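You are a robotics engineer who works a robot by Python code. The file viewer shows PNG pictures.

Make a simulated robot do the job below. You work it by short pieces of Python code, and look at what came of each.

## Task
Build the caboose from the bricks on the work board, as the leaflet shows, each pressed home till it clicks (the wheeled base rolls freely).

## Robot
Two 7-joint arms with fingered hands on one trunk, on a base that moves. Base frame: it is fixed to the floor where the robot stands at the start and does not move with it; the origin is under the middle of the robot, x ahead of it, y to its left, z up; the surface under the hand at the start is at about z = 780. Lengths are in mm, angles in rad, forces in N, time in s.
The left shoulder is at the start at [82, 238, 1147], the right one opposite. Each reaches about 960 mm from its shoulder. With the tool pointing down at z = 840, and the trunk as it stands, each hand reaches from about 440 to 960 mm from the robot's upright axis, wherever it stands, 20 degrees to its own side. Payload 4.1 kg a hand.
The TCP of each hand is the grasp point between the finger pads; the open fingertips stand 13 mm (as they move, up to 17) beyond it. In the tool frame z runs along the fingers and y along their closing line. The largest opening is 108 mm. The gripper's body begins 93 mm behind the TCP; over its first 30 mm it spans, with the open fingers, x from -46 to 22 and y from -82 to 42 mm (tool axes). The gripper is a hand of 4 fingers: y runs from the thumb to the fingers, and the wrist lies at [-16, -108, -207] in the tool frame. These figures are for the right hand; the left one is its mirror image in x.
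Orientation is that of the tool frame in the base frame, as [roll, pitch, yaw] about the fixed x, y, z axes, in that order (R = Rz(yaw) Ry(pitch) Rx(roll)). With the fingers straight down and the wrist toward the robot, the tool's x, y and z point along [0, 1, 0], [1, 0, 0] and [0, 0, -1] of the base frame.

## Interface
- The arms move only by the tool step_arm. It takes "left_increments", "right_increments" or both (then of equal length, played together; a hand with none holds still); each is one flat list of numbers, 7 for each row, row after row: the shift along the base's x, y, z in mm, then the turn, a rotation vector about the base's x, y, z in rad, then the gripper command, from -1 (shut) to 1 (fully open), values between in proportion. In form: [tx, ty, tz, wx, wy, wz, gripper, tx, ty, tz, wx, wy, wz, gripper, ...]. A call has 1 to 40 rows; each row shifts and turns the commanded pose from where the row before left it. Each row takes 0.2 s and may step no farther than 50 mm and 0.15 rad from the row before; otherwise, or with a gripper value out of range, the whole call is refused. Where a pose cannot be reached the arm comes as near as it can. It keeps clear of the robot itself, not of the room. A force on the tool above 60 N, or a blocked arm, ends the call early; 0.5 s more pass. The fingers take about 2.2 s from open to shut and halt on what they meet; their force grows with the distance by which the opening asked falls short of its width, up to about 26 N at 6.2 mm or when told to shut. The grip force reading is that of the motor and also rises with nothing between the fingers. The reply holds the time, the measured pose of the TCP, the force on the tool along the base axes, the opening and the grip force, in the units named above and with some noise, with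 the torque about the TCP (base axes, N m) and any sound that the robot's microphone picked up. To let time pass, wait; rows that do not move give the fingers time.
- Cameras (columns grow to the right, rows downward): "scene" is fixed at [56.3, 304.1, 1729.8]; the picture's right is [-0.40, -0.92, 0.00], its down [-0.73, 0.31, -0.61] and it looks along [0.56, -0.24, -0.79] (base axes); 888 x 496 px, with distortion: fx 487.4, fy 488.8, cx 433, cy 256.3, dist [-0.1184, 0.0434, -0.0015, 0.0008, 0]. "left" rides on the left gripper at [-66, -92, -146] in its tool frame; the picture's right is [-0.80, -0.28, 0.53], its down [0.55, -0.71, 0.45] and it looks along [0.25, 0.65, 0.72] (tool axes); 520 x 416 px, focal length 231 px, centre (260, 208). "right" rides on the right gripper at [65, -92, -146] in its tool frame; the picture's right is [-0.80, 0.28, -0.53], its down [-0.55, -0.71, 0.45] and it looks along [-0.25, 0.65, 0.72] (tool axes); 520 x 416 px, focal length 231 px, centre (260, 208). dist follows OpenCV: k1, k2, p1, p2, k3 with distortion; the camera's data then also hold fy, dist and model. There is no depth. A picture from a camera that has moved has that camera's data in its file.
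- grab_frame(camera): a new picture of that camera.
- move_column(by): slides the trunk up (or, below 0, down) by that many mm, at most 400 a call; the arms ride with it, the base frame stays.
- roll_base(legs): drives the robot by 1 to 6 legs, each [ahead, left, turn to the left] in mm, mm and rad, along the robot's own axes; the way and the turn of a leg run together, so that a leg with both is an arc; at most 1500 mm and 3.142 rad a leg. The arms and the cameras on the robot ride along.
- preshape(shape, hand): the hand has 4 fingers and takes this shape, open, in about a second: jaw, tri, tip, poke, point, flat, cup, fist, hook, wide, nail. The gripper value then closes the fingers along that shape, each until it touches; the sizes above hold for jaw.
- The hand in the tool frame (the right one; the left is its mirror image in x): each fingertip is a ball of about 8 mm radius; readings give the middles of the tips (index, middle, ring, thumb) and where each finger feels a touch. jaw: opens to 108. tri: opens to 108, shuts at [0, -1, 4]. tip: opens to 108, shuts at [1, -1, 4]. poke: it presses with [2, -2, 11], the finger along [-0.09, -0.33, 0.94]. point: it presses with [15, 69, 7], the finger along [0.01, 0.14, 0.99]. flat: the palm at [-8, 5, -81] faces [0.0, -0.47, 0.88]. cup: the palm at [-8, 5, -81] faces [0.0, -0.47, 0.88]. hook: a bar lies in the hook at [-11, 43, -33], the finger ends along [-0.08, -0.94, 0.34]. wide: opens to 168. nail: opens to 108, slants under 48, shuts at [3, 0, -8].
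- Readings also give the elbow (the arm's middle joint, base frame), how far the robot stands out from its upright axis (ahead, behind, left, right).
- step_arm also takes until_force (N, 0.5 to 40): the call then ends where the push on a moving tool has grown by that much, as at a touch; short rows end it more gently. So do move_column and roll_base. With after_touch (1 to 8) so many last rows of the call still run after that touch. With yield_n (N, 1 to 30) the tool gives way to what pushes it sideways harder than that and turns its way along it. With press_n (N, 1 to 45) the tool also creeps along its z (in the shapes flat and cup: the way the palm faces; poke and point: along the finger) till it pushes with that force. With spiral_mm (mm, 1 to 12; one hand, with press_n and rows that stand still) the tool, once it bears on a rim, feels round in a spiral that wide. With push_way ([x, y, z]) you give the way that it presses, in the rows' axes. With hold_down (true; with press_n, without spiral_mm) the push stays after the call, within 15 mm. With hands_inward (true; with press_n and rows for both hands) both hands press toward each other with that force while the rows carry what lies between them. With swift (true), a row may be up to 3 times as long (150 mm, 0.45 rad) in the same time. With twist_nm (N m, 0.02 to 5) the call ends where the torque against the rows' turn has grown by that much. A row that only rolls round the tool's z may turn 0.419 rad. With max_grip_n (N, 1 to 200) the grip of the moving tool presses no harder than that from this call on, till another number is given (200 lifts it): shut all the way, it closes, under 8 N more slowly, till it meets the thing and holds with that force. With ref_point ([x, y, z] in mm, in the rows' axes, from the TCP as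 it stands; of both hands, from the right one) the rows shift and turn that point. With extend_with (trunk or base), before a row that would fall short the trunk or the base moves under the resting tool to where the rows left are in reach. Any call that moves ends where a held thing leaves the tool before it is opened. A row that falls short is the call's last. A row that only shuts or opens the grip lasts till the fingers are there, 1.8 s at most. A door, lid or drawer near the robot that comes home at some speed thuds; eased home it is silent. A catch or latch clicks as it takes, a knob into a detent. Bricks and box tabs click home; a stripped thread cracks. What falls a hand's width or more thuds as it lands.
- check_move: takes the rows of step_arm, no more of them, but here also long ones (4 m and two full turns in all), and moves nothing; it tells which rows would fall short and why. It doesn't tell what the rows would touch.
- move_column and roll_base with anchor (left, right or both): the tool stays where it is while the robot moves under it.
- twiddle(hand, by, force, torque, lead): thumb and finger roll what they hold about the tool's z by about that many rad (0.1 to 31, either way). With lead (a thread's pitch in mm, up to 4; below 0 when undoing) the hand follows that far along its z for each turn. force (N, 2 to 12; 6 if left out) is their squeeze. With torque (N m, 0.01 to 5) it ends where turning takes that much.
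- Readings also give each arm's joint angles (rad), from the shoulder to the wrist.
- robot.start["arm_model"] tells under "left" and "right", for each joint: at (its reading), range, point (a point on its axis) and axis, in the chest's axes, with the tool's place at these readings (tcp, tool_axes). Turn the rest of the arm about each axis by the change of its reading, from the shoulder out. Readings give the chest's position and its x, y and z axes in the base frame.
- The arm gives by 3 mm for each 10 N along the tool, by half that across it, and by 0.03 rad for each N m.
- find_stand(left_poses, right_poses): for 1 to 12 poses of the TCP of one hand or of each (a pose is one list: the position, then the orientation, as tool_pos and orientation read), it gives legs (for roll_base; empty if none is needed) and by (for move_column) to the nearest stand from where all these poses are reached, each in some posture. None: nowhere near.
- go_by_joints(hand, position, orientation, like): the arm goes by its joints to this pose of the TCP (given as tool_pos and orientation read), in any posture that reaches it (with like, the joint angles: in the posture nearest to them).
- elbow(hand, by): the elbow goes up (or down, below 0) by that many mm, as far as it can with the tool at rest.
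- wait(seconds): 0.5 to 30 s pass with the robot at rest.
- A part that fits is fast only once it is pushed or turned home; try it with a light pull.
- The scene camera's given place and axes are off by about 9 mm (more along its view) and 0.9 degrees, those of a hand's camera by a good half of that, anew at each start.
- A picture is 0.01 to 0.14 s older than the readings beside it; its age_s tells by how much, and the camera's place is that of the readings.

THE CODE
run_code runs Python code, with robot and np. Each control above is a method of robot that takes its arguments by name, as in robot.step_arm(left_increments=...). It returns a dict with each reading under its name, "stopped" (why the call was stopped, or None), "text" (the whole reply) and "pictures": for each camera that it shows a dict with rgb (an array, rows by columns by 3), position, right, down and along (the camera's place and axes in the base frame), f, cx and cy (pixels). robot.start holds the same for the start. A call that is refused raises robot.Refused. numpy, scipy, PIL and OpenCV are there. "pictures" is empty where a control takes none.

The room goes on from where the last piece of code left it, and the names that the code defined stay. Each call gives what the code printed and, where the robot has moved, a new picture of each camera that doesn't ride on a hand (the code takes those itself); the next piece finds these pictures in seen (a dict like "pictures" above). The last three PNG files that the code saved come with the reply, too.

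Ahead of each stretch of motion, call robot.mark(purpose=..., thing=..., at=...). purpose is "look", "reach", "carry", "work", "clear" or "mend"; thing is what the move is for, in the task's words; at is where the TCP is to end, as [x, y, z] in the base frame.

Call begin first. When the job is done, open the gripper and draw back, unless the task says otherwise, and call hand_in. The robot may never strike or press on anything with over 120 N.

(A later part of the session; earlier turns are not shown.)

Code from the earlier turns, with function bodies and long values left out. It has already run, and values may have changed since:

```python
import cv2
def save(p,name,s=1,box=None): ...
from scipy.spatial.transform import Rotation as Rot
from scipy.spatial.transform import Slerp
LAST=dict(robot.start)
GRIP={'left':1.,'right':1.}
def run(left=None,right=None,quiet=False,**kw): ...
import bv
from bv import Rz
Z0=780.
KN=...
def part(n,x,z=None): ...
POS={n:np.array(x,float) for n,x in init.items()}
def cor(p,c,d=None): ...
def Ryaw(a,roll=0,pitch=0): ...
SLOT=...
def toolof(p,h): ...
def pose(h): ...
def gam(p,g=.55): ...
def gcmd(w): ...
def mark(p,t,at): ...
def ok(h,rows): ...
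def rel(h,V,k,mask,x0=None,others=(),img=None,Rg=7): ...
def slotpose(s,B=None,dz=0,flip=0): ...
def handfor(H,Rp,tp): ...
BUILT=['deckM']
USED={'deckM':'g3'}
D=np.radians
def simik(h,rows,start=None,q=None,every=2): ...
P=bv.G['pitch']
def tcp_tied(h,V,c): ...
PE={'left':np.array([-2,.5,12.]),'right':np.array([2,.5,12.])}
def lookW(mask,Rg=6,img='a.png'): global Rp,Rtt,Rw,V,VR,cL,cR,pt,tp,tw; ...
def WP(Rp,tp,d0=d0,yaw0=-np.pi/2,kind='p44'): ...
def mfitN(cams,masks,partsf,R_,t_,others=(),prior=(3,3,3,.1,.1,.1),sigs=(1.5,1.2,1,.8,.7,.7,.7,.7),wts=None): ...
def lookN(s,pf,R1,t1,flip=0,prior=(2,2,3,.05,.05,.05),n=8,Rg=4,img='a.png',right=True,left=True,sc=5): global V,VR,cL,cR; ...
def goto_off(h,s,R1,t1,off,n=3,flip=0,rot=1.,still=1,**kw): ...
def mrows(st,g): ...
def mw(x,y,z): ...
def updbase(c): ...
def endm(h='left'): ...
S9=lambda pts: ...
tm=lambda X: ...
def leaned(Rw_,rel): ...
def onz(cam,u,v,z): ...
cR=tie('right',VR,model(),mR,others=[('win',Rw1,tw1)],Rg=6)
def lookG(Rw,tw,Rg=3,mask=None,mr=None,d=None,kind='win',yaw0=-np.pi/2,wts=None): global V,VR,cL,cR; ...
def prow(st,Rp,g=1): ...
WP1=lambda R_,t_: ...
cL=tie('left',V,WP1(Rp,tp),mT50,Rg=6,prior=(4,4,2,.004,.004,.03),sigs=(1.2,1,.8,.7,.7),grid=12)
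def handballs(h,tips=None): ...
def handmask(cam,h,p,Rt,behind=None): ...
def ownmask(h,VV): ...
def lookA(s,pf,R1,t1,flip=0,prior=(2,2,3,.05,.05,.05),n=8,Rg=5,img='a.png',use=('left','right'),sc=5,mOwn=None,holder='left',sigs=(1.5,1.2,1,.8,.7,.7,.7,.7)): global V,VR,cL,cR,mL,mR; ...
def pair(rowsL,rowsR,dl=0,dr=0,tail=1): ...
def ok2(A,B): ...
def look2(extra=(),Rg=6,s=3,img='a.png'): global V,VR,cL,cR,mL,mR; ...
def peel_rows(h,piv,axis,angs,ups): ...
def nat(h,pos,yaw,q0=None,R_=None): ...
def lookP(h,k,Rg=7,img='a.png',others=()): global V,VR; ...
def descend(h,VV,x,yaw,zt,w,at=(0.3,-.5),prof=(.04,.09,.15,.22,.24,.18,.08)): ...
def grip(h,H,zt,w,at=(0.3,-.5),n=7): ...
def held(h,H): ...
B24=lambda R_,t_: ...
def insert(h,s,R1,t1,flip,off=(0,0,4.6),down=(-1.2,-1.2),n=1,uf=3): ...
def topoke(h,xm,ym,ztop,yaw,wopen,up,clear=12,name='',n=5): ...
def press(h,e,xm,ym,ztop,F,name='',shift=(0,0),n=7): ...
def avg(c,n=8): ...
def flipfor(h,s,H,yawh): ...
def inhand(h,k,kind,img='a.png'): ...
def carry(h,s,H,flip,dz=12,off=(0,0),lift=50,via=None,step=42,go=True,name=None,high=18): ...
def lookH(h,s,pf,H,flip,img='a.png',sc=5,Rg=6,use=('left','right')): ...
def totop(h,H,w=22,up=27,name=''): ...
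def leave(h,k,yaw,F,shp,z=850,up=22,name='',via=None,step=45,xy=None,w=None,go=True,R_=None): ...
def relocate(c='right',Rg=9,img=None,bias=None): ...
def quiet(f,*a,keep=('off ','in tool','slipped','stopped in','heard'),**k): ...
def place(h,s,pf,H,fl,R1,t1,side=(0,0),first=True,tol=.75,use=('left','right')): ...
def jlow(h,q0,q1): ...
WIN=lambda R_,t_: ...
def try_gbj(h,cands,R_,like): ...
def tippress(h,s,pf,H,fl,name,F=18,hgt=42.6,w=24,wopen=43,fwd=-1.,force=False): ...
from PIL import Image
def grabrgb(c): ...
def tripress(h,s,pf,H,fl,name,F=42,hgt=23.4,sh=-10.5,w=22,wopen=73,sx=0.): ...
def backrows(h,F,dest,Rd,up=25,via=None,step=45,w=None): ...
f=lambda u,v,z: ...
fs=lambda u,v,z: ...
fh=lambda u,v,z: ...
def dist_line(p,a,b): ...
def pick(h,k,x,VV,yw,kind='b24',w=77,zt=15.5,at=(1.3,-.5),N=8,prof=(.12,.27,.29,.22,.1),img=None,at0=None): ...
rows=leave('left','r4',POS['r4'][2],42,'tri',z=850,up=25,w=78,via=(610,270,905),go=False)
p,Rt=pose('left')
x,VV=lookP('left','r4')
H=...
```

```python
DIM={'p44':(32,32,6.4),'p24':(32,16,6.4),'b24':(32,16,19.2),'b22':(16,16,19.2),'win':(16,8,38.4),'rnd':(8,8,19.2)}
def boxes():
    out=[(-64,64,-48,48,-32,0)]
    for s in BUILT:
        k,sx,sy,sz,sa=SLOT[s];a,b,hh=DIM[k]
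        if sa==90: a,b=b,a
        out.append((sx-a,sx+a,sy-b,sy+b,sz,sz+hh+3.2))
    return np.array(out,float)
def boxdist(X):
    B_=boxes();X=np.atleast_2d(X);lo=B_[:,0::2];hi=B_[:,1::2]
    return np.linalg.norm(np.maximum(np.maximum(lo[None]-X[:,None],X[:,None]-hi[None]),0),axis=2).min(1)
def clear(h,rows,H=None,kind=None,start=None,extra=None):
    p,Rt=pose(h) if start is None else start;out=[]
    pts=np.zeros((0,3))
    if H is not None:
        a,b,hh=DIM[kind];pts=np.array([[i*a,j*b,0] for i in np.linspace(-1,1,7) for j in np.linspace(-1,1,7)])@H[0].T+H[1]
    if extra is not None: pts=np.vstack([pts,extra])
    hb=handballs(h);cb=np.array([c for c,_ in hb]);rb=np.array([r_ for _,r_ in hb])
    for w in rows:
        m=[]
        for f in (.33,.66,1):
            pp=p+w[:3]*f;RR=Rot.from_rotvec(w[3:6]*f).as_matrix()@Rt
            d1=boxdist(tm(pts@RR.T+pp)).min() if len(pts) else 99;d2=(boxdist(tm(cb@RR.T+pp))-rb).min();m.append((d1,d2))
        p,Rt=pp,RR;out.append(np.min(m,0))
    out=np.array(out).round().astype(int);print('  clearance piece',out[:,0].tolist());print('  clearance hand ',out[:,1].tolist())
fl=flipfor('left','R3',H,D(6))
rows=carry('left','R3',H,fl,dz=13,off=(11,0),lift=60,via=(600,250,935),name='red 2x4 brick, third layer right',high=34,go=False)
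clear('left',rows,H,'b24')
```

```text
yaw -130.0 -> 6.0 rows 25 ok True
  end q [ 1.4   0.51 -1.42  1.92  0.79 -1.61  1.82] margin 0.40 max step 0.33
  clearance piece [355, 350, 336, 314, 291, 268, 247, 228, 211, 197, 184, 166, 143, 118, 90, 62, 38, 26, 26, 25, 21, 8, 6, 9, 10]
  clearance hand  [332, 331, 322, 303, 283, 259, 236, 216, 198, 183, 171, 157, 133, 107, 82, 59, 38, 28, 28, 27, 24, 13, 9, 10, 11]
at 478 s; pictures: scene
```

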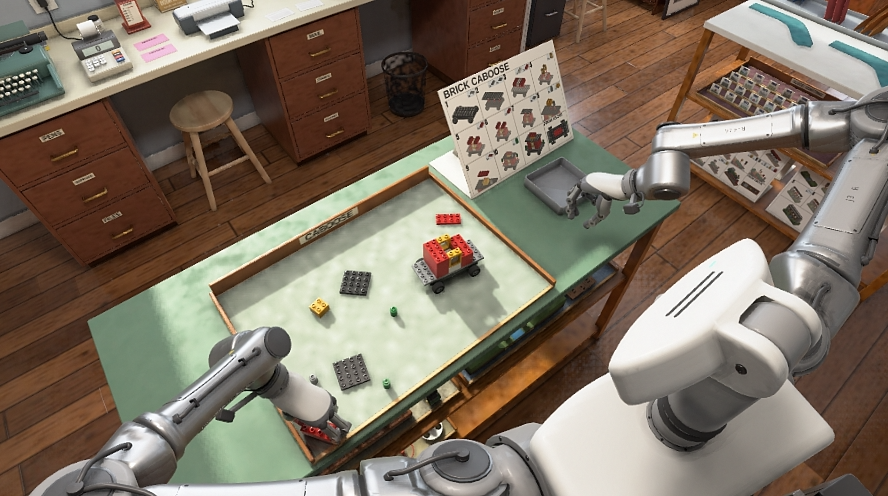

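```python
from scipy.ndimage import gaussian_filter1d
def flow(h,wps,start=None,step=42,ang=.13,ramp=(.12,.35,.7),tail=(.6,.3,.12),smooth=.45,grip=None,gspan=(0,1),still=0):
    """rows along a rounded polyline, eased at both ends"""
    p0,R0_=start if start is not None else pose(h)
    Ps=np.array([p0]+[np.array(w[0],float) for w in wps]);Rs=[R0_]+[w[1] for w in wps]
    seg=[max(np.linalg.norm(Ps[i+1]-Ps[i])/step,Rot.from_matrix(Rs[i+1]@Rs[i].T).magnitude()/ang,1e-3) for i in range(len(wps))]
    T=np.r_[0,np.cumsum(seg)];N=400;tt=np.linspace(0,T[-1],N);Pd=np.stack([np.interp(tt,T,Ps[:,i]) for i in range(3)],1)
    sg=smooth/T[-1]*N;k=int(4*sg)+1;k=min(k,N-1);ext=np.vstack([2*Pd[0]-Pd[k:0:-1],Pd,2*Pd[-1]-Pd[-2:-k-2:-1]]);Pd=gaussian_filter1d(ext,sg,axis=0,mode='nearest')[k:k+N];Pd[0]=Ps[0];Pd[-1]=Ps[-1]
    m=max(0,int(np.ceil(T[-1]-sum(ramp)-sum(tail))));w=np.r_[ramp,np.ones(m),tail];t=np.r_[0,np.cumsum(w)]/w.sum()*T[-1]
    Pq=np.stack([np.interp(t,tt,Pd[:,i]) for i in range(3)],1);RR=Slerp(T,Rot.from_matrix(np.array(Rs)))(np.clip(t,0,T[-1]))
    g0=GRIP[h];g1=g0 if grip is None else grip;n=len(w)
    rows=[np.r_[Pq[i+1]-Pq[i],(RR[i+1]*RR[i].inv()).as_rotvec(),g0+(g1-g0)*np.clip(((i+1)/n-gspan[0])/(gspan[1]-gspan[0]),0,1)] for i in range(n)]
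    return np.array(rows+[np.r_[np.zeros(6),g1]]*still)
def target(h,s,H,fl,dz,off=(0,0)):
    Rs,ts=slotpose(s,dz=dz,flip=fl);ts=ts+Rz(POS['base'][2])@[off[0],off[1],0];return handfor(H,Rs,ts)
def slerp(Ra,Rb,f): return Slerp([0,1],Rot.from_matrix([Ra,Rb]))(f).as_matrix()
p,Rt=pose('left');a,Ra=target('left','R3',H,fl,13,(10,0))
rows=flow('left',[(p+[3,-3,42],Rt),((600,250,925),slerp(Rt,Ra,.55)),(a+[0,-3,36],Ra),(a,Ra)],still=1)
print(len(rows),ok('left',rows));simik('left',rows,every=0);clear('left',rows,H,'b24');print(rows[:5].round(2))
```

```text
25 True
  end q [ 1.39  0.51 -1.41  1.92  0.79 -1.61  1.81] margin 0.39 max step 0.33
  clearance piece [355, 352, 344, 322, 298, 276, 256, 237, 219, 204, 191, 175, 157, 129, 101, 68, 37, 24, 24, 25, 22, 12, 10, 10, 10]
  clearance hand  [332, 332, 327, 308, 287, 266, 244, 223, 204, 189, 176, 162, 149, 122, 91, 63, 37, 26, 26, 27, 26, 17, 11, 10, 10]
[[  0.4   -0.39   4.89   0.     0.     0.    -1.  ]
 [  1.34  -1.28  13.82   0.     0.     0.    -1.  ]
 [  5.38  -4.71  20.8    0.    -0.     0.02  -1.  ]
 [ 14.86 -12.45  11.53   0.    -0.     0.13  -1.  ]
 [ 16.32 -13.62   7.82   0.    -0.     0.13  -1.  ]]
at 478 s; pictures: scene
```

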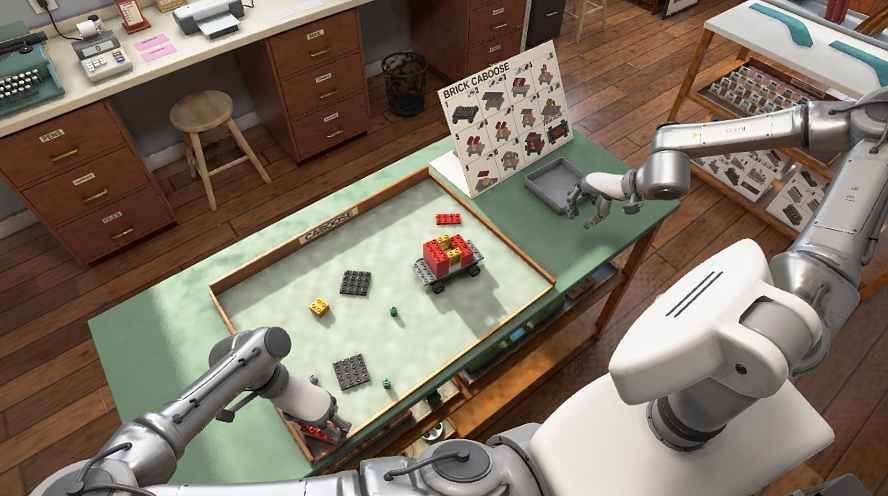

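```python
mark('carry','red 2x4 brick, third layer right',a)
r=run(left=rows);assert not r['stopped']
R1,t1,H=quiet(lookH,'left','R3',B24,H,fl,sc=4)
```

```text
t 484.2 stopped: None
  left pos [687.6, -45.5, 897.7] ori [-3.139, -0.02, 1.672] F [-0.5, -0.4, 0.0] T [0.03, -0.01, 0.04] w 58.8 gf 7.7
   left_touch : [[-9.7, 31.2, 3.5], [8.7, 30.6, 3.5], None, [4.1, -31.8, 2.6]]
   left joints allow a turn about the tool's z of : [4.363, -1.396]
  off R3 model xyz [12.63 -2.5  14.89] rot deg [ 0.14 -1.02 -0.32]
  in tool [ 1.47  0.5  16.93] was [ 1.46  1.12 16.88]
at 484 s; pictures: scene, a.png
```

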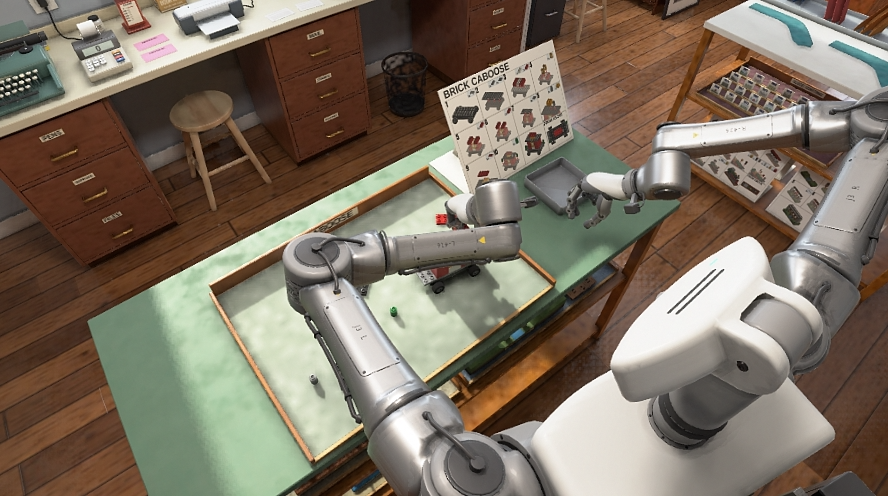

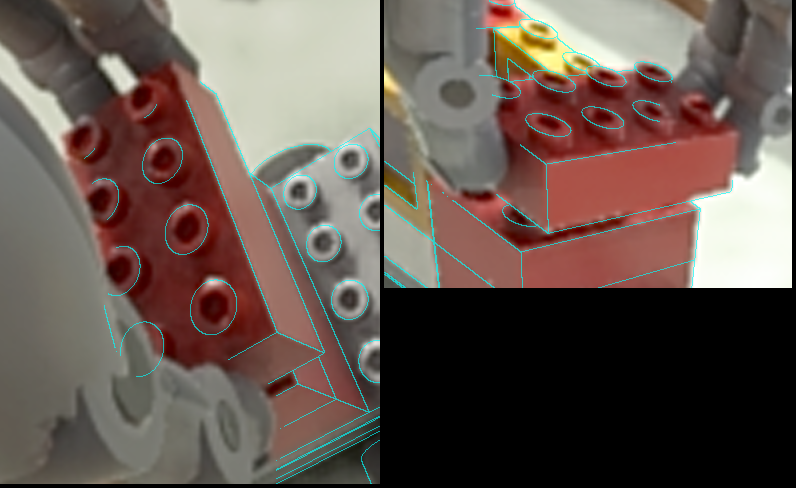

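```python
R1,t1,H=place('left','R3',B24,H,fl,R1,t1,side=(1,0))
```

```text
off R3 model xyz [ 0.94 -1.14  6.15] rot deg [-0.33 -0.79  0.19]
  in tool [ 1.26  0.45 17.02] was [ 1.47  0.5  16.93]
   F [-1.4, 0.0, 2.0]
  off R3 model xyz [ 0.45 -0.39  3.98] rot deg [-0.45 -0.49  0.21]
  in tool [ 0.85 -0.75 15.78] was [ 1.26  0.45 17.02]
   stopped in row 2 (left hand) : the force on the tool changed by as much as was asked; the commanded pose now lies on the row's 
   F [-2.2, -0.6, 0.4]
  off R3 model xyz [ 0.2  -0.14  3.56] rot deg [-0.26 -1.11 -0.08]
  in tool [ 0.78 -0.77 16.01] was [ 0.85 -0.75 15.78]
in the lead-in
at 487 s; pictures: scene, a.png
```

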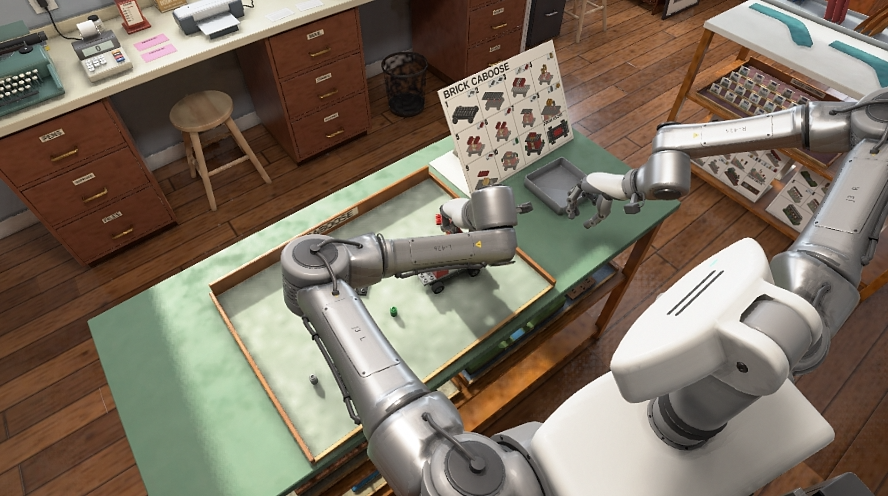

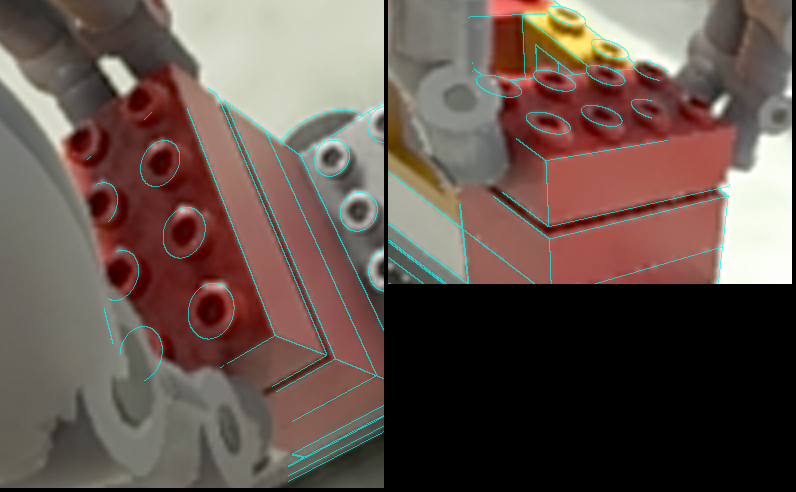

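```python
r=tripress('left','R3',B24,H,fl,'red 2x4 brick, third layer right',sx=0)
```

```text
off R3 model xyz [-0.05 -0.08  2.96] rot deg [-0.73 -1.41  0.21]
  fingers at [33.9 10.6 85.1] w 25.8 [[43.1, 10.0, 85.0], [24.8, 11.2, 85.3], [9.6, -17.6, 151.3], [32.9, -31.9, 86.7]]
  F [-0.1, 0.9, 41.9] T [-0.19, -0.7, 0.02] heard None None
  off R3 model xyz [ 0.56 -0.79 -0.05] rot deg [-0.83 -1.8   0.3 ]
at 492 s; pictures: scene, a.png
```

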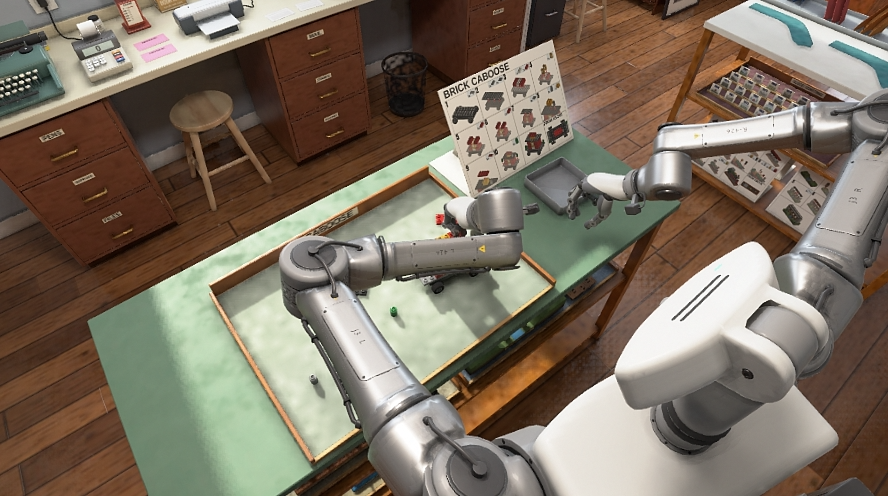

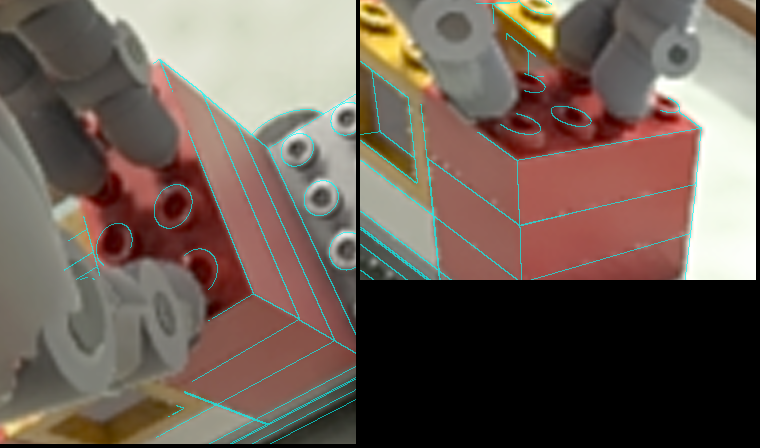

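```python
print(r['text'][:900])
VR=avg('right',12);V=avg('left',12)
u=bv.proj(cor(VR,'right'),mw(32,-10,50))[0];print(u)
save(gam(VR,.8),'r.png',9,(int(u[0])-55,int(u[1])-45,int(u[0])+65,int(u[1])+50))
u=bv.proj(cor(V,'left'),mw(40,-10,50))[0]
save(gam(V,.7),'l.png',8,(int(u[0])-55,int(u[1])-65,int(u[0])+55,int(u[1])+55))
```

```text
time: 491.8
left_tool_pos: [678.3, -34.4, 904.0]
left_orientation: [3.096, -0.041, 1.676]
left_wrist_force: [-0.1, 0.9, 41.9]
left_mean force: [0.74, 0.18, 31.17]
left_ft_torque: [-0.19, -0.7, 0.02]
left_grip_width: 22.8
left_grip_force: 0.1
left_shape: tri
left_fingertips: [[-9.0, 16.1, 3.3], [9.5, 17.5, 4.4], [26.9, -7.9, -58.7], [1.6, -19.9, 2.6]]
left_touch: [[-9.8, 16.3, 12.0], [10.3, 15.0, 11.7], -, -]
left_joint angles: [1.428, 0.534, -1.468, 1.974, 0.768, -1.627, 1.862]
left_elbow: [531.2, 307.1, 1131.1]
right_tool_pos: [608.9, -295.6, 922.8]
right_orientation: [3.053, -0.113, 1.864]
right_wrist_force: [0.0, 0.0, -0.2]
right_mean force: [0.05, 0.03, 0.03]
right_ft_torque: [-0.02, 0.02, -0.02]
right_grip_width: 23.6
right_grip_force: 0.0
right_shape: tri
right_fingertips: [[8.8, 19.6, 4.4], [-9.1, 18.2, 5.5], [-26.0, -8.1, -59.6], [-0.3, -19.1, 3.6]]
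right_joint angles: [1.929, 1.
[99.33 88.17]
at 492 s; pictures: r.png, l.png
```

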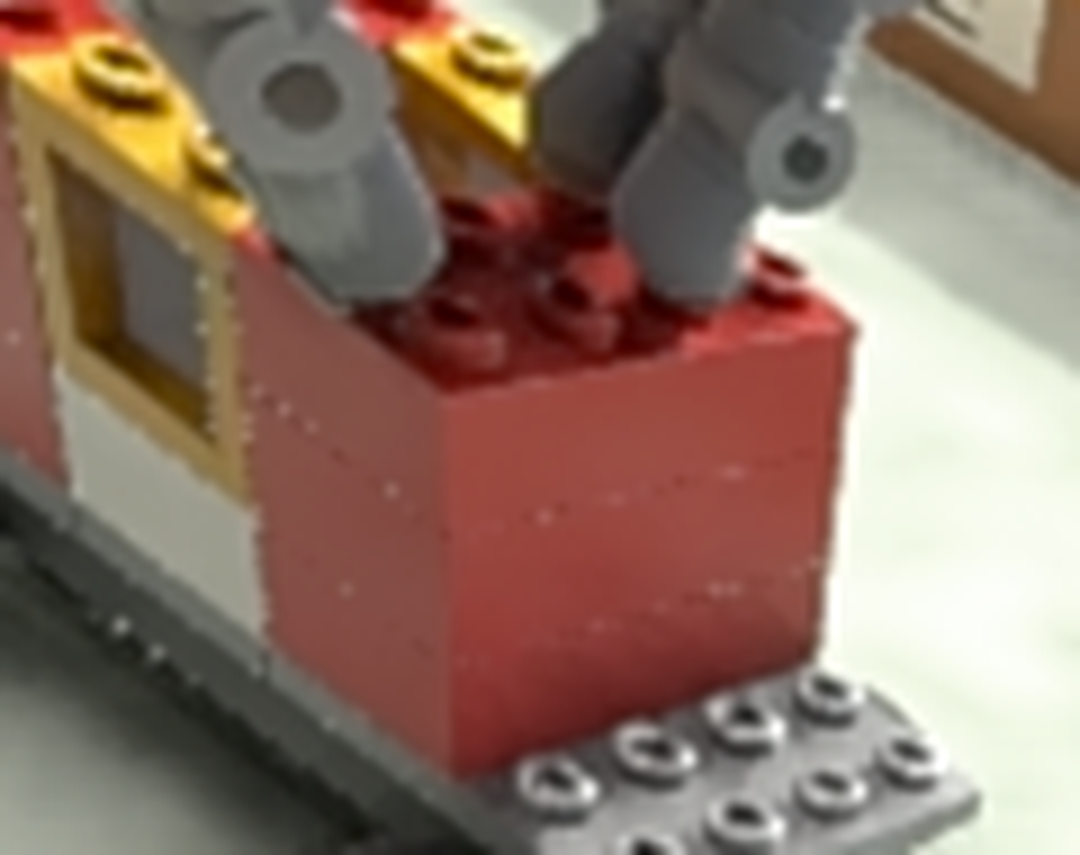

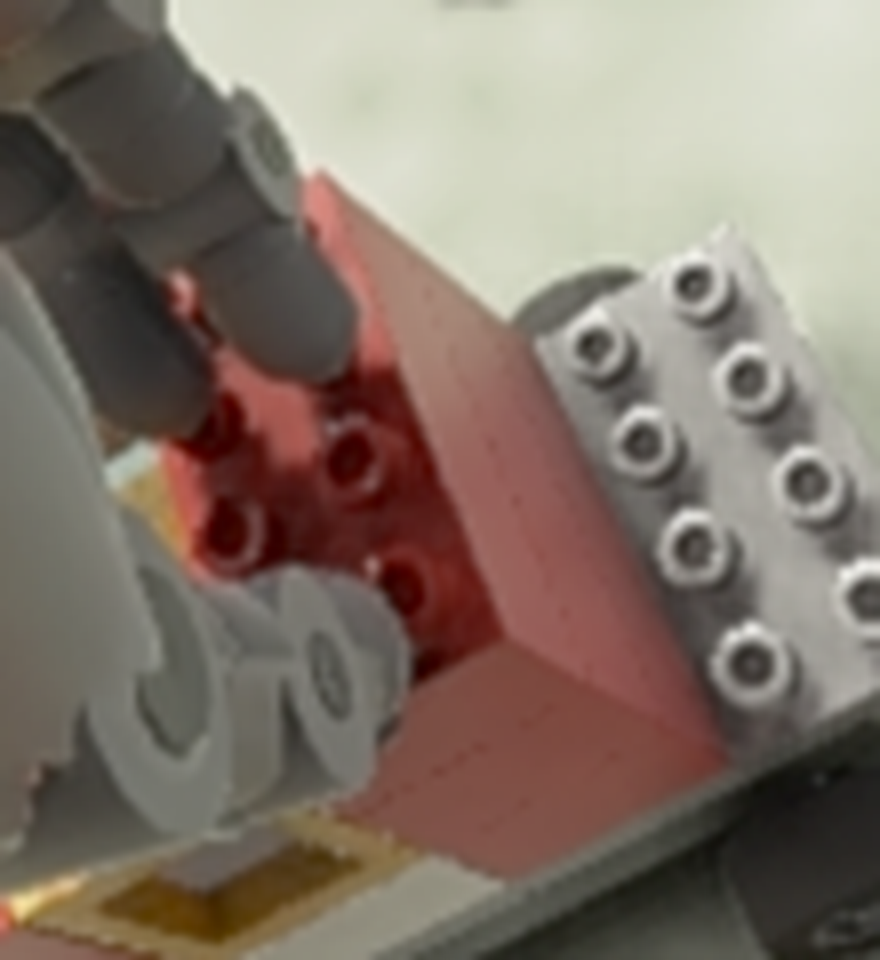

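```python
r=run(left=[[0,0,0,0,0,0,GRIP['left']]]*3,press_n=45,push_way=[0,0,-1]);print(r.get('heard'),r['left_tool_pos'])
R1,t1=quiet(lookA,'R3',B24,*slotpose('R3',dz=.3,flip=fl),flip=fl,img=None,Rg=7,holder='left',sc=4)
```

```text
t 493.1 stopped: None
  left pos [678.2, -34.4, 904.2] ori [3.094, -0.039, 1.672] F [-3.1, -0.3, 43.6] T [-0.17, -0.76, -0.04] w 23.2 gf 0.0
   left_mean force : [-2.26, -0.22, 43.39]
   left_touch : [[-9.6, 16.1, 12.2], [6.5, 18.2, 12.6], None, None]
   right_mean force : [-0.11, 0.34, 0.14]
   left joints allow a turn about the tool's z of : [4.363, -1.396]
   heard : click
click [678.2, -34.4, 904.2]
  off R3 model xyz [ 0.4  -0.78  0.14] rot deg [-0.89 -1.82  0.43]
at 493 s; pictures: scene
```

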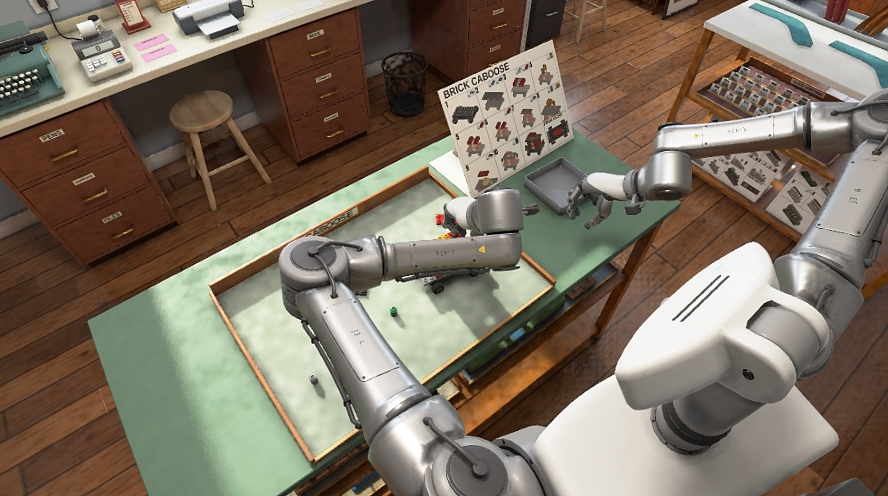

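```python
BUILT.append('R3');USED['R3']='r4'
print(PE,KN)
```

```text
{'left': array([-2. ,  0.5, 12. ]), 'right': array([ 2. ,  0.5, 12. ])} {'base': 'base', 'g1': 'p44', 'g2': 'p44', 'g3': 'p24', 'k1': 'p44', 'k2': 'p44', 'w': 'b24', 'r1': 'b24', 'r2': 'b24', 'r3': 'b24', 'r4': 'b24', 'r5': 'b24', 'r6': 'b24', 'rp': 'p24', 'y': 'b22', 'w1': 'win', 'w2': 'win', 'gr1': 'rnd', 'gr2': 'rnd', 'ch': 'rnd'}
at 493 s; pictures: none, as the robot has not moved
```

```python
quiet(lookA,'R3',None,None,None,img=None,Rg=7,n=16)
pt,Rtt=tcp_tied('left',V,cL);print('tcp tied',tm(pt),'read',tm(toolof(V,'left')[0]),tm(np.array(LAST['left_tool_pos'])))
tips=np.array(LAST['left_fingertips'])@Rtt.T+pt;print(tm(tips).round(1))
s=12;u0=bv.proj(cR,mw(32,-10,80))[0];box=(int(u0[0])-45,int(u0[1])-35,int(u0[0])+50,int(u0[1])+35)
im=np.array(Image.fromarray(gam(VR,.8)['rgb']).crop(box).resize(((box[2]-box[0])*s,(box[3]-box[1])*s),Image.LANCZOS))
def ball(im,c,X,r_,box,s,col):
    v=X-c['position'];v/=np.linalg.norm(v);a=np.cross(v,[0,0,1]);a/=np.linalg.norm(a);b=np.cross(v,a)
    th=np.linspace(0,2*np.pi,60);U=bv.proj(c,X+r_*(np.outer(np.cos(th),a)+np.outer(np.sin(th),b)));U=(U-box[:2]+.5)*s-.5
    cv2.polylines(im,[np.round(U).astype(np.int32)],True,col,1,cv2.LINE_AA)
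for i in (0,1,3): ball(im,cR,tips[i],8,np.array(box),s,(0,255,255))
for xx in (24,40):
    for yy in (-24,-8,8,24):
        th=np.linspace(0,2*np.pi,40);U=bv.proj(cR,np.array([mw(xx*P/16+4.8*np.cos(t),yy*P/16+4.8*np.sin(t),68.2) for t in th]));U=(U-np.array(box[:2])+.5)*s-.5
        cv2.polylines(im,[np.round(U).astype(np.int32)],True,(0,255,0),1,cv2.LINE_AA)
save(im,'a.png');print(bv.G)
```

```text
tcp tied [ 34.78 -11.33  81.49] read [ 33.48 -10.1   80.92] [33.57 -9.18 82.72]
[[ 43.2   4.8  77.9]
 [ 24.5   9.9  79.3]
 [ 10.1 -22.4 140.6]
 [ 33.1 -31.1  77.9]]
{'pitch': 15.92, 'gap': 0.15, 'sr': 4.7, 'sh': 4.2, 'hr': 2.9, 'Hb': np.float64(31.6776348058341), 'wr': 14.0, 'wy0': 35.0, 'wy1': 47.0, 'wx': 48.0, 'GRID': 12, 'wo': np.float64(11.12348958297628), 'wz0': np.float64(6.930706250966975), 'wz1': np.float64(32.61522257487498)}
at 493 s; pictures: a.png
```

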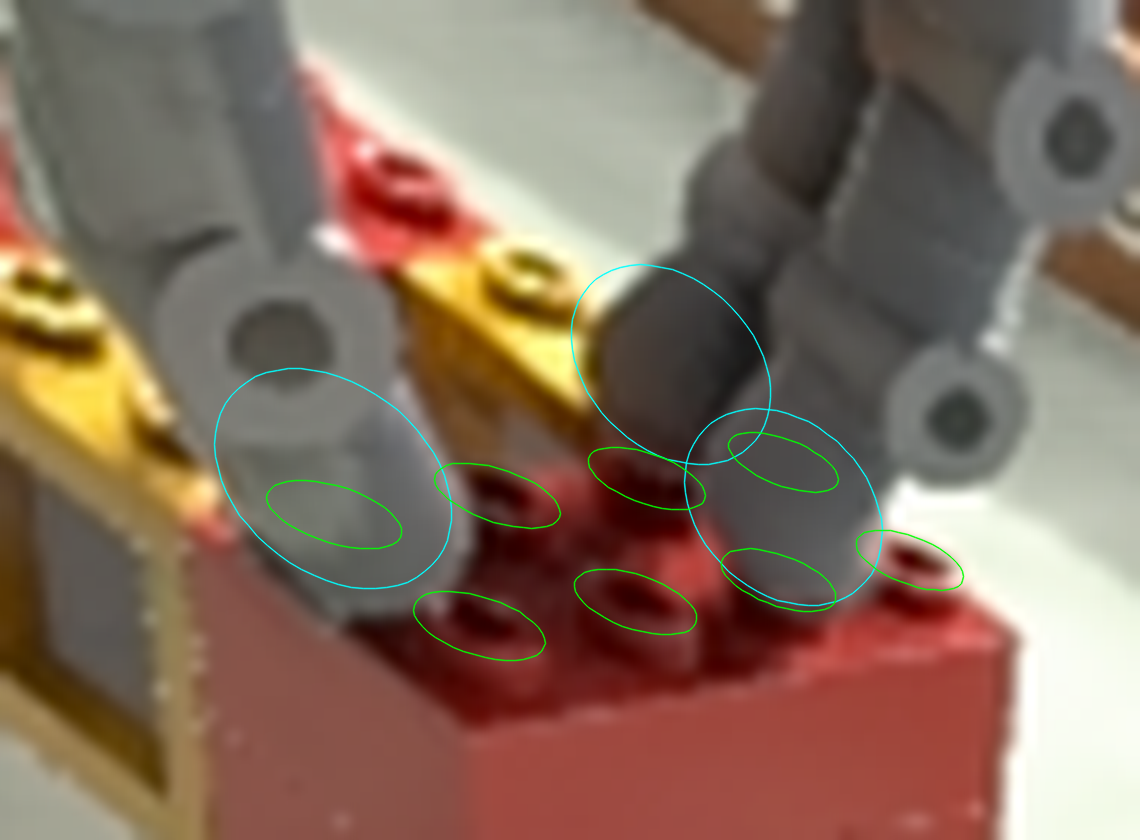

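```python
q0=[1.1,1.4,-1.25,1.8,2.1,-1.1,-1.0]
for yw in (-59,-75,-123):
    for nm_,pp in (('ch',np.r_[POS['ch'][:2],845]),('ch',np.r_[POS['ch'][:2],808]),('k2',np.r_[POS['k2'][:2]+[-8,8],830]),('k2',np.r_[POS['k2'][:2]+[-8,8],815])): nat('left',pp,yw,q0=q0)
for yw in (-52,-116): nat('left',mw(-40,-8,95),yw,q0=[1.1,.7,-1.1,1.8,1.2,-1.2,.3])
src=open('bv.py').read();i=src.find('rnd');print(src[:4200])
```

```text
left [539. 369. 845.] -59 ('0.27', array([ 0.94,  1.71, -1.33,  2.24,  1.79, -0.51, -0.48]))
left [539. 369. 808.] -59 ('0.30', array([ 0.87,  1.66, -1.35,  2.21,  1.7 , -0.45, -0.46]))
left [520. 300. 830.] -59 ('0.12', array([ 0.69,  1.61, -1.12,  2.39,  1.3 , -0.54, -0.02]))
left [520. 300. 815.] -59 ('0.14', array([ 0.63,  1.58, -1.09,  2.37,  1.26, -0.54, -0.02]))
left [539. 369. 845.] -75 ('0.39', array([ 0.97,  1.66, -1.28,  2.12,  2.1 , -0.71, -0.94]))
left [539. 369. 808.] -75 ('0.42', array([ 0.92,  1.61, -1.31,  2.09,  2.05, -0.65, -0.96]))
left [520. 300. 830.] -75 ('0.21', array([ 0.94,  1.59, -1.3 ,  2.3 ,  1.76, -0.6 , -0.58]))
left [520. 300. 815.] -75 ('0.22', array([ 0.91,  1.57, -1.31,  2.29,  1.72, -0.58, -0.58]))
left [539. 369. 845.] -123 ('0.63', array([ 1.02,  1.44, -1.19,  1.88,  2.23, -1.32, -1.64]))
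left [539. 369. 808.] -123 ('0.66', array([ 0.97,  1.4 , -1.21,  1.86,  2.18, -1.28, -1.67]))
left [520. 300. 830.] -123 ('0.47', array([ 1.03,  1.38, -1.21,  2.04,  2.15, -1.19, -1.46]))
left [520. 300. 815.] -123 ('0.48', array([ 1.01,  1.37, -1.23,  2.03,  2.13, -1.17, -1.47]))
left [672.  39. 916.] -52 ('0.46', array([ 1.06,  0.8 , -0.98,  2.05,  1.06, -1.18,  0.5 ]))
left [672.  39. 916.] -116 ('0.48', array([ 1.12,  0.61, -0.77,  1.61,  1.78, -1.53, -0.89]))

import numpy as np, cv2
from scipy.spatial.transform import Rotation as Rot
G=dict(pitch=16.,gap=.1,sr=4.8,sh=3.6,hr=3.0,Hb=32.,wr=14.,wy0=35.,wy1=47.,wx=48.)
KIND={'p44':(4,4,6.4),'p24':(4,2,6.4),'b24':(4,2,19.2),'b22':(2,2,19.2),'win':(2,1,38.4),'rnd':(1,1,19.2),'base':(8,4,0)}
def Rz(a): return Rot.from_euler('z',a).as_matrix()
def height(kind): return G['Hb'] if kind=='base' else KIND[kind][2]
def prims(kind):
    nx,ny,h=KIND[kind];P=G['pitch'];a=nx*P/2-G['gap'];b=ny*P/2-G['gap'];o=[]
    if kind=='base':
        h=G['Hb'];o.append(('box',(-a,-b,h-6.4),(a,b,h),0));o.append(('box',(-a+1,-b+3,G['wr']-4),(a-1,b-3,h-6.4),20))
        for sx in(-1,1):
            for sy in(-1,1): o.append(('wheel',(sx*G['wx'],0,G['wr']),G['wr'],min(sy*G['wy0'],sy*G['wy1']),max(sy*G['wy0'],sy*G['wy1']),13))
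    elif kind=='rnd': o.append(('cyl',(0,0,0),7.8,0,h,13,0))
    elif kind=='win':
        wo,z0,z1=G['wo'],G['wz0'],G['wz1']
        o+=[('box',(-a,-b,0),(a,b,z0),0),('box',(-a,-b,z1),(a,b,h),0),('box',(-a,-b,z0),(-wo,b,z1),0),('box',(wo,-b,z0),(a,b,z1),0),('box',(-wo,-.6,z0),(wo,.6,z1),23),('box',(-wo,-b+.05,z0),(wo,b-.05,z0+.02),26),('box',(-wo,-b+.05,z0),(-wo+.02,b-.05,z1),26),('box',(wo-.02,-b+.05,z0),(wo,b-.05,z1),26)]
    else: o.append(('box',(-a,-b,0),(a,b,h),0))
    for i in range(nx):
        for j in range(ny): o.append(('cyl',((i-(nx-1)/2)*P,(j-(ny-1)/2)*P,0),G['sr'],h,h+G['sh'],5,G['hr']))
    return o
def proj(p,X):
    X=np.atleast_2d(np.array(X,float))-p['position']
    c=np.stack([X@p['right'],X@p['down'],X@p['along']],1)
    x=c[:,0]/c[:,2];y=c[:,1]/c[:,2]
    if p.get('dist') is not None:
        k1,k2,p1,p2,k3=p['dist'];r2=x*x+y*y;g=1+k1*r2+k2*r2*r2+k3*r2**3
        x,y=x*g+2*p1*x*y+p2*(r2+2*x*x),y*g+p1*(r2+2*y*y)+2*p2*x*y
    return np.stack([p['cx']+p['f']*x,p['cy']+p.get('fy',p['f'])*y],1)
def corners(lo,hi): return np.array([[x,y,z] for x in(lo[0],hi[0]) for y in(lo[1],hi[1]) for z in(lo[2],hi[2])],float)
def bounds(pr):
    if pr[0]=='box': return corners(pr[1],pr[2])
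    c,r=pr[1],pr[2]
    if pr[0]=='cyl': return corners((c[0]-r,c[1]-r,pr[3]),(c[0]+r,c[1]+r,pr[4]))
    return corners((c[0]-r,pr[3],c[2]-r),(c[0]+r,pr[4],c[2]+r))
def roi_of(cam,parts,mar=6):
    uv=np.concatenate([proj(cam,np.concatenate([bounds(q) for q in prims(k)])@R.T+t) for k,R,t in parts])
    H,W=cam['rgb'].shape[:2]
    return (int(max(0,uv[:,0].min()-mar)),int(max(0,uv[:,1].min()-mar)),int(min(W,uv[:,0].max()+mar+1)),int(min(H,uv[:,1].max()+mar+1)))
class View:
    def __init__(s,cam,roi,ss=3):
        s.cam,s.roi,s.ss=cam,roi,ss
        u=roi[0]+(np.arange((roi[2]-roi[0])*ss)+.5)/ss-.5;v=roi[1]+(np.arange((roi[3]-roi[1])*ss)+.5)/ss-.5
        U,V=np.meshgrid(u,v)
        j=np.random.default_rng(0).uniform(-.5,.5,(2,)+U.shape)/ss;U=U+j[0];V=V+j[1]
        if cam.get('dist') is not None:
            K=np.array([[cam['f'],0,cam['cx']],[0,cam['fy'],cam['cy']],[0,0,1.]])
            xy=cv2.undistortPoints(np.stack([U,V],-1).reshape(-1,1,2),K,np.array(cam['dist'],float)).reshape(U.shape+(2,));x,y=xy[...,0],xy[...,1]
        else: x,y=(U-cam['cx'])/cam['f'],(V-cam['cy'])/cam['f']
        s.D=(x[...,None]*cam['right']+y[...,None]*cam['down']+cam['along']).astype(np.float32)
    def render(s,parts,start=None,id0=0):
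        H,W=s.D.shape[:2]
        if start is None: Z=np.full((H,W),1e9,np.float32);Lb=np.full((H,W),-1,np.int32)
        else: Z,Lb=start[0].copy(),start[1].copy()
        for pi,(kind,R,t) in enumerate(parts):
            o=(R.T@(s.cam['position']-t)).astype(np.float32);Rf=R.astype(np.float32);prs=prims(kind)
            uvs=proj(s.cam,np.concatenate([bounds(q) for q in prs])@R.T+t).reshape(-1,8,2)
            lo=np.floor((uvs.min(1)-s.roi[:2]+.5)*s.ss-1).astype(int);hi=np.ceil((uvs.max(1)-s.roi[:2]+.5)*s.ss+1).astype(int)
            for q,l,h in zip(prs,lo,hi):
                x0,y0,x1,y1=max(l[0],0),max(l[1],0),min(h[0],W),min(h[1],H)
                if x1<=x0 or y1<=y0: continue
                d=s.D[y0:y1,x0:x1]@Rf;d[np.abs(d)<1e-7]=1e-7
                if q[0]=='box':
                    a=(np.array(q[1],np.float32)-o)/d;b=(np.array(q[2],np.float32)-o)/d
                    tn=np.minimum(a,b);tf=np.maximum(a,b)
at 493 s; pictures: none, as the robot has not moved
```

```python
def unload(h,F,up=0): return np.array([[0,0,.55*F*.6,0,0,0,GRIP[h]],[0,0,.55*F*.4+up,0,0,0,GRIP[h]]])
p,Rt=pose('left');Rn=Ryaw(D(-123.3));a=np.r_[POS['ch'][:2],842]
body=flow('left',[(p+[0,8,26],Rt),((630,170,925),slerp(Rt,Rn,.5)),(a+[6,-12,22],Rn),(a,Rn)],start=(p+[0,0,8],Rt),step=45,ang=.14,ramp=(.4,.8),tail=(.55,.2),grip=gcmd(30),gspan=(.2,.6))
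rows=np.vstack([unload('left',43,8),body]);print(len(rows));simik('left',rows,every=0,start=(p-[0,0,23.6],Rt));clear('left',body,start=(p+[0,0,8],Rt))
if ok('left',rows):
    mark('reach','grey round brick (chimney), as a handle for the roof plate',np.r_[a[:2],808])
    r=run(left=rows);print(r['left_fingertips'])
    x,VV=lookP('left','ch',Rg=6)
    save(gam(VV,.8),'l.png',5,(200,150,380,330))
    quiet(relocate,'right',img='b.png',keep=('base',))
```

```text
22
  end q [ 1.11  1.44 -1.31  1.88  2.26 -1.29 -1.67] margin 0.61 max step 0.34
  clearance piece [99, 99, 99, 99, 99, 99, 99, 99, 99, 99, 99, 99, 99, 99, 99, 99, 99, 99, 99, 99]
  clearance hand  [11, 20, 25, 25, 25, 25, 36, 53, 71, 90, 110, 128, 140, 156, 175, 196, 218, 238, 254, 261]
t 498.8 stopped: None
  left pos [537.3, 376.6, 843.4] ori [-3.105, -0.018, -0.586] F [-0.3, 0.4, 0.9] T [-0.01, -0.03, 0.01] w 30.3 gf 0.0
   left joints allow a turn about the tool's z of : [2.094, -1.047]
[[-9.6, 22.1, 3.4], [9.4, 22.9, 3.8], [26.9, -7.9, -58.7], [1.2, -22.9, 3.1]]
   ch [539.23 369.55] 0.0 coarse [0. 1.] 0.53/0.44 sc 19 in tool [ 4.55  5.75 54.18]
  base [686.06   6.97] -84.2
  base [685.98   6.85] -84.2
at 499 s; pictures: scene, a.png, l.png, b.png
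```

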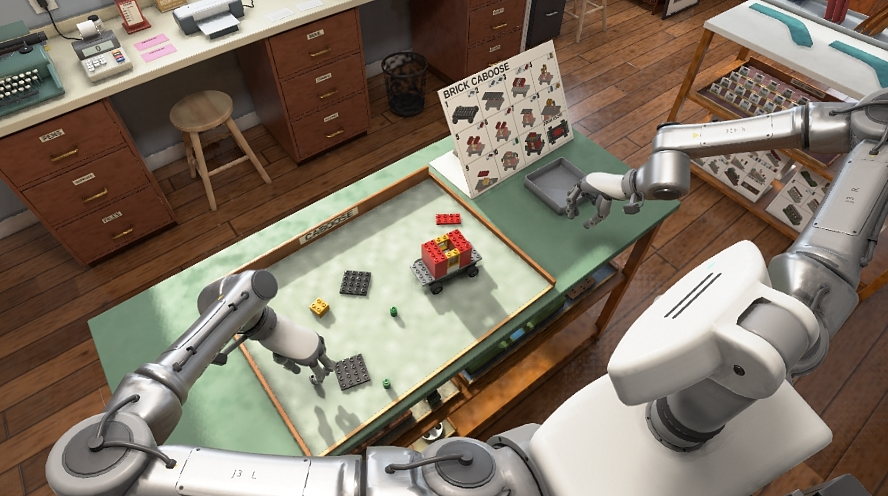

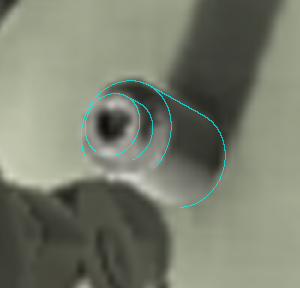

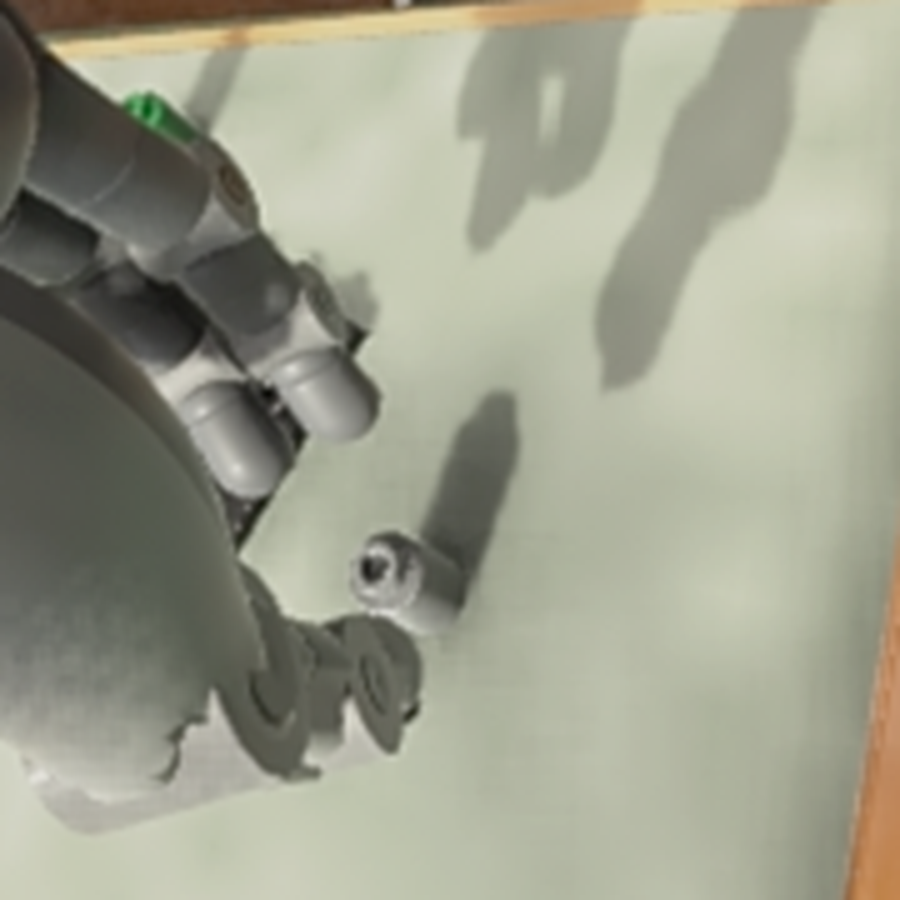

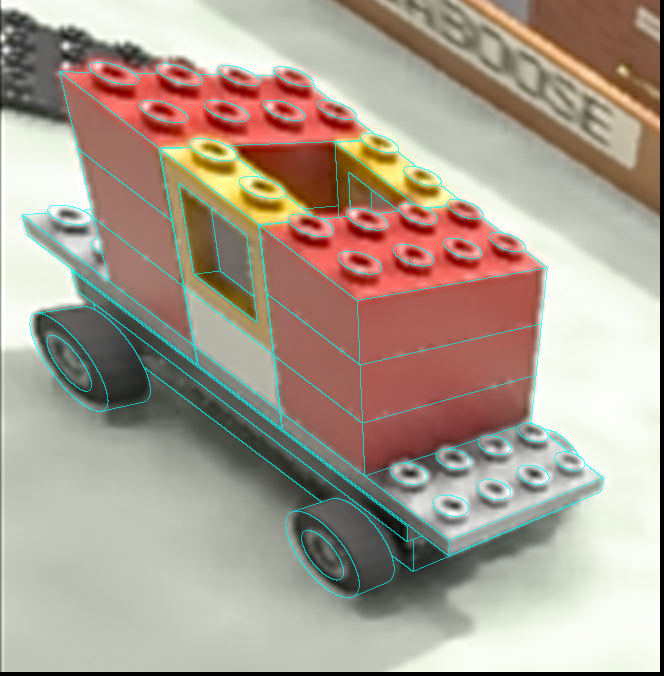

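```python
def lookRnd(h,k,img='a.png',Rg=3,z=None,prior=(2,2,.8,.004,.004,.001)):
    VV=avg(h,12);m=ownmask(h,VV);x=quiet(rel,h,VV,k,m,Rg=Rg,keep=('coarse',));POS[k]=x;p,Rt=toolof(VV,h)
    if img:
        c=cor(VV,h);u=bv.proj(c,np.r_[x[:2],Z0+10])[0].astype(int);save(bv.overlay(gam(c,.8),[part(k,x)],roi=(u[0]-45,u[1]-45,u[0]+40,u[1]+40),s=10,mask=m),img)
    return x,VV,(Rt.T@Rz(x[2]),(np.r_[x[:2],Z0]-p)@Rt)
r=run(left=descend('left',VV,x,D(-123.3),20.5,29,at=(.1,1.6),prof=(.14,.28,.28,.2,.1)),max_grip_n=6);print(r['left_fingertips'])
x,VV,H=lookRnd('left','ch')
```

```text
t 500.2 stopped: None
  left pos [541.4, 369.6, 810.3] ori [3.141, 0.0, -0.578] F [0.0, 0.0, -0.3] T [-0.01, 0.01, -0.01] w 30.1 gf 0.0
   left joints allow a turn about the tool's z of : [2.094, -1.047]
[[-9.6, 22.1, 3.4], [8.9, 21.9, 4.2], [26.9, -7.9, -58.7], [1.2, -22.9, 3.1]]
   ch [538.58 369.03] 0.0 coarse [ 0. -1.] 0.52/0.29 sc 17 in tool [-3.04  0.61 21.02]
at 500 s; pictures: scene, a.png
```

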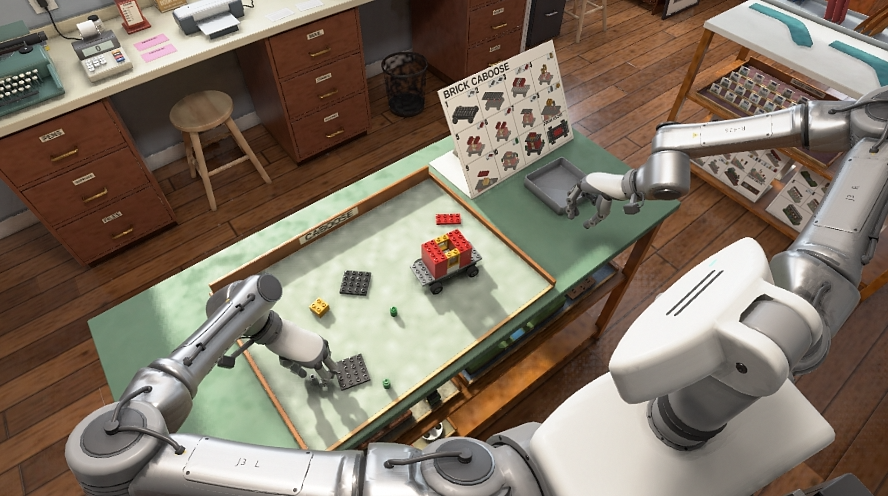

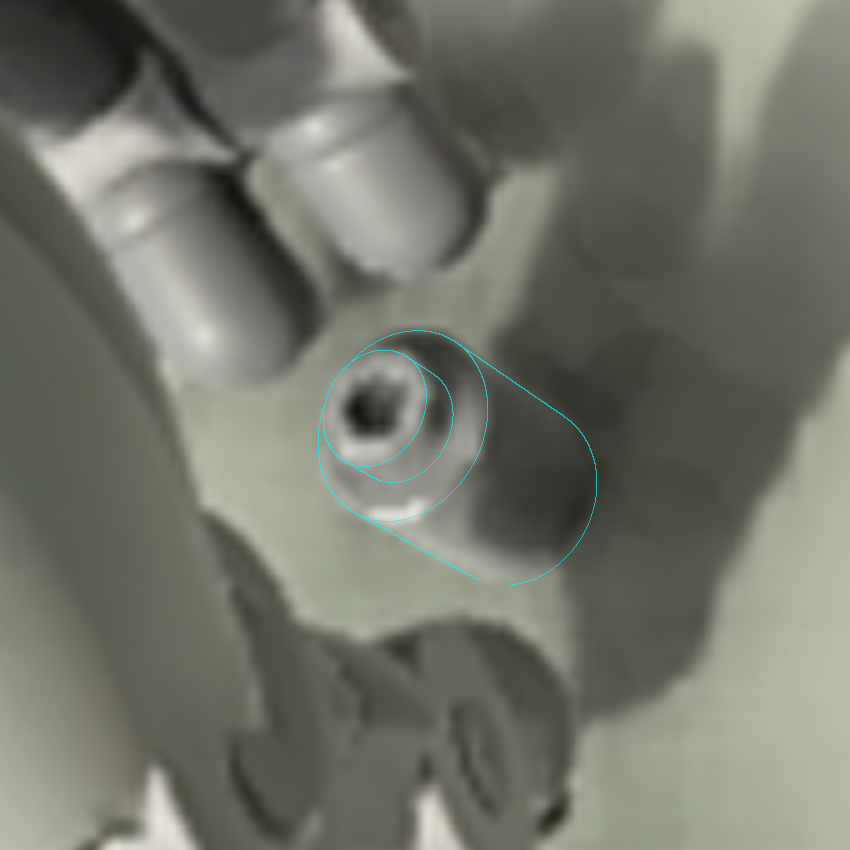

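```python
p,Rt=pose('left');dv=Rt@(H[1]-[.1,1.6,17.9])
r=run(left=[np.r_[dv*.7,0,0,0,gcmd(24)],np.r_[dv*.3,0,0,0,gcmd(20)],[0,0,0,0,0,0,gcmd(20)]]);print(r['left_fingertips'])
x,VV,H=lookRnd('left','ch')
```

```text
t 501.2 stopped: None
  left pos [539.4, 371.0, 807.0] ori [3.141, 0.002, -0.578] F [-0.3, -0.4, -0.1] T [0.0, 0.01, -0.04] w 24.5 gf 0.1
   left joints allow a turn about the tool's z of : [2.094, -1.047]
[[-9.0, 17.9, 3.8], [9.9, 19.0, 4.4], [26.7, -7.8, -59.1], [1.0, -19.8, 2.3]]
   ch [538.03 370.3 ] 0.0 coarse [2. 0.] 0.46/0.41 sc 18 in tool [-0.31  1.04 16.98]
at 501 s; pictures: scene, a.png
```

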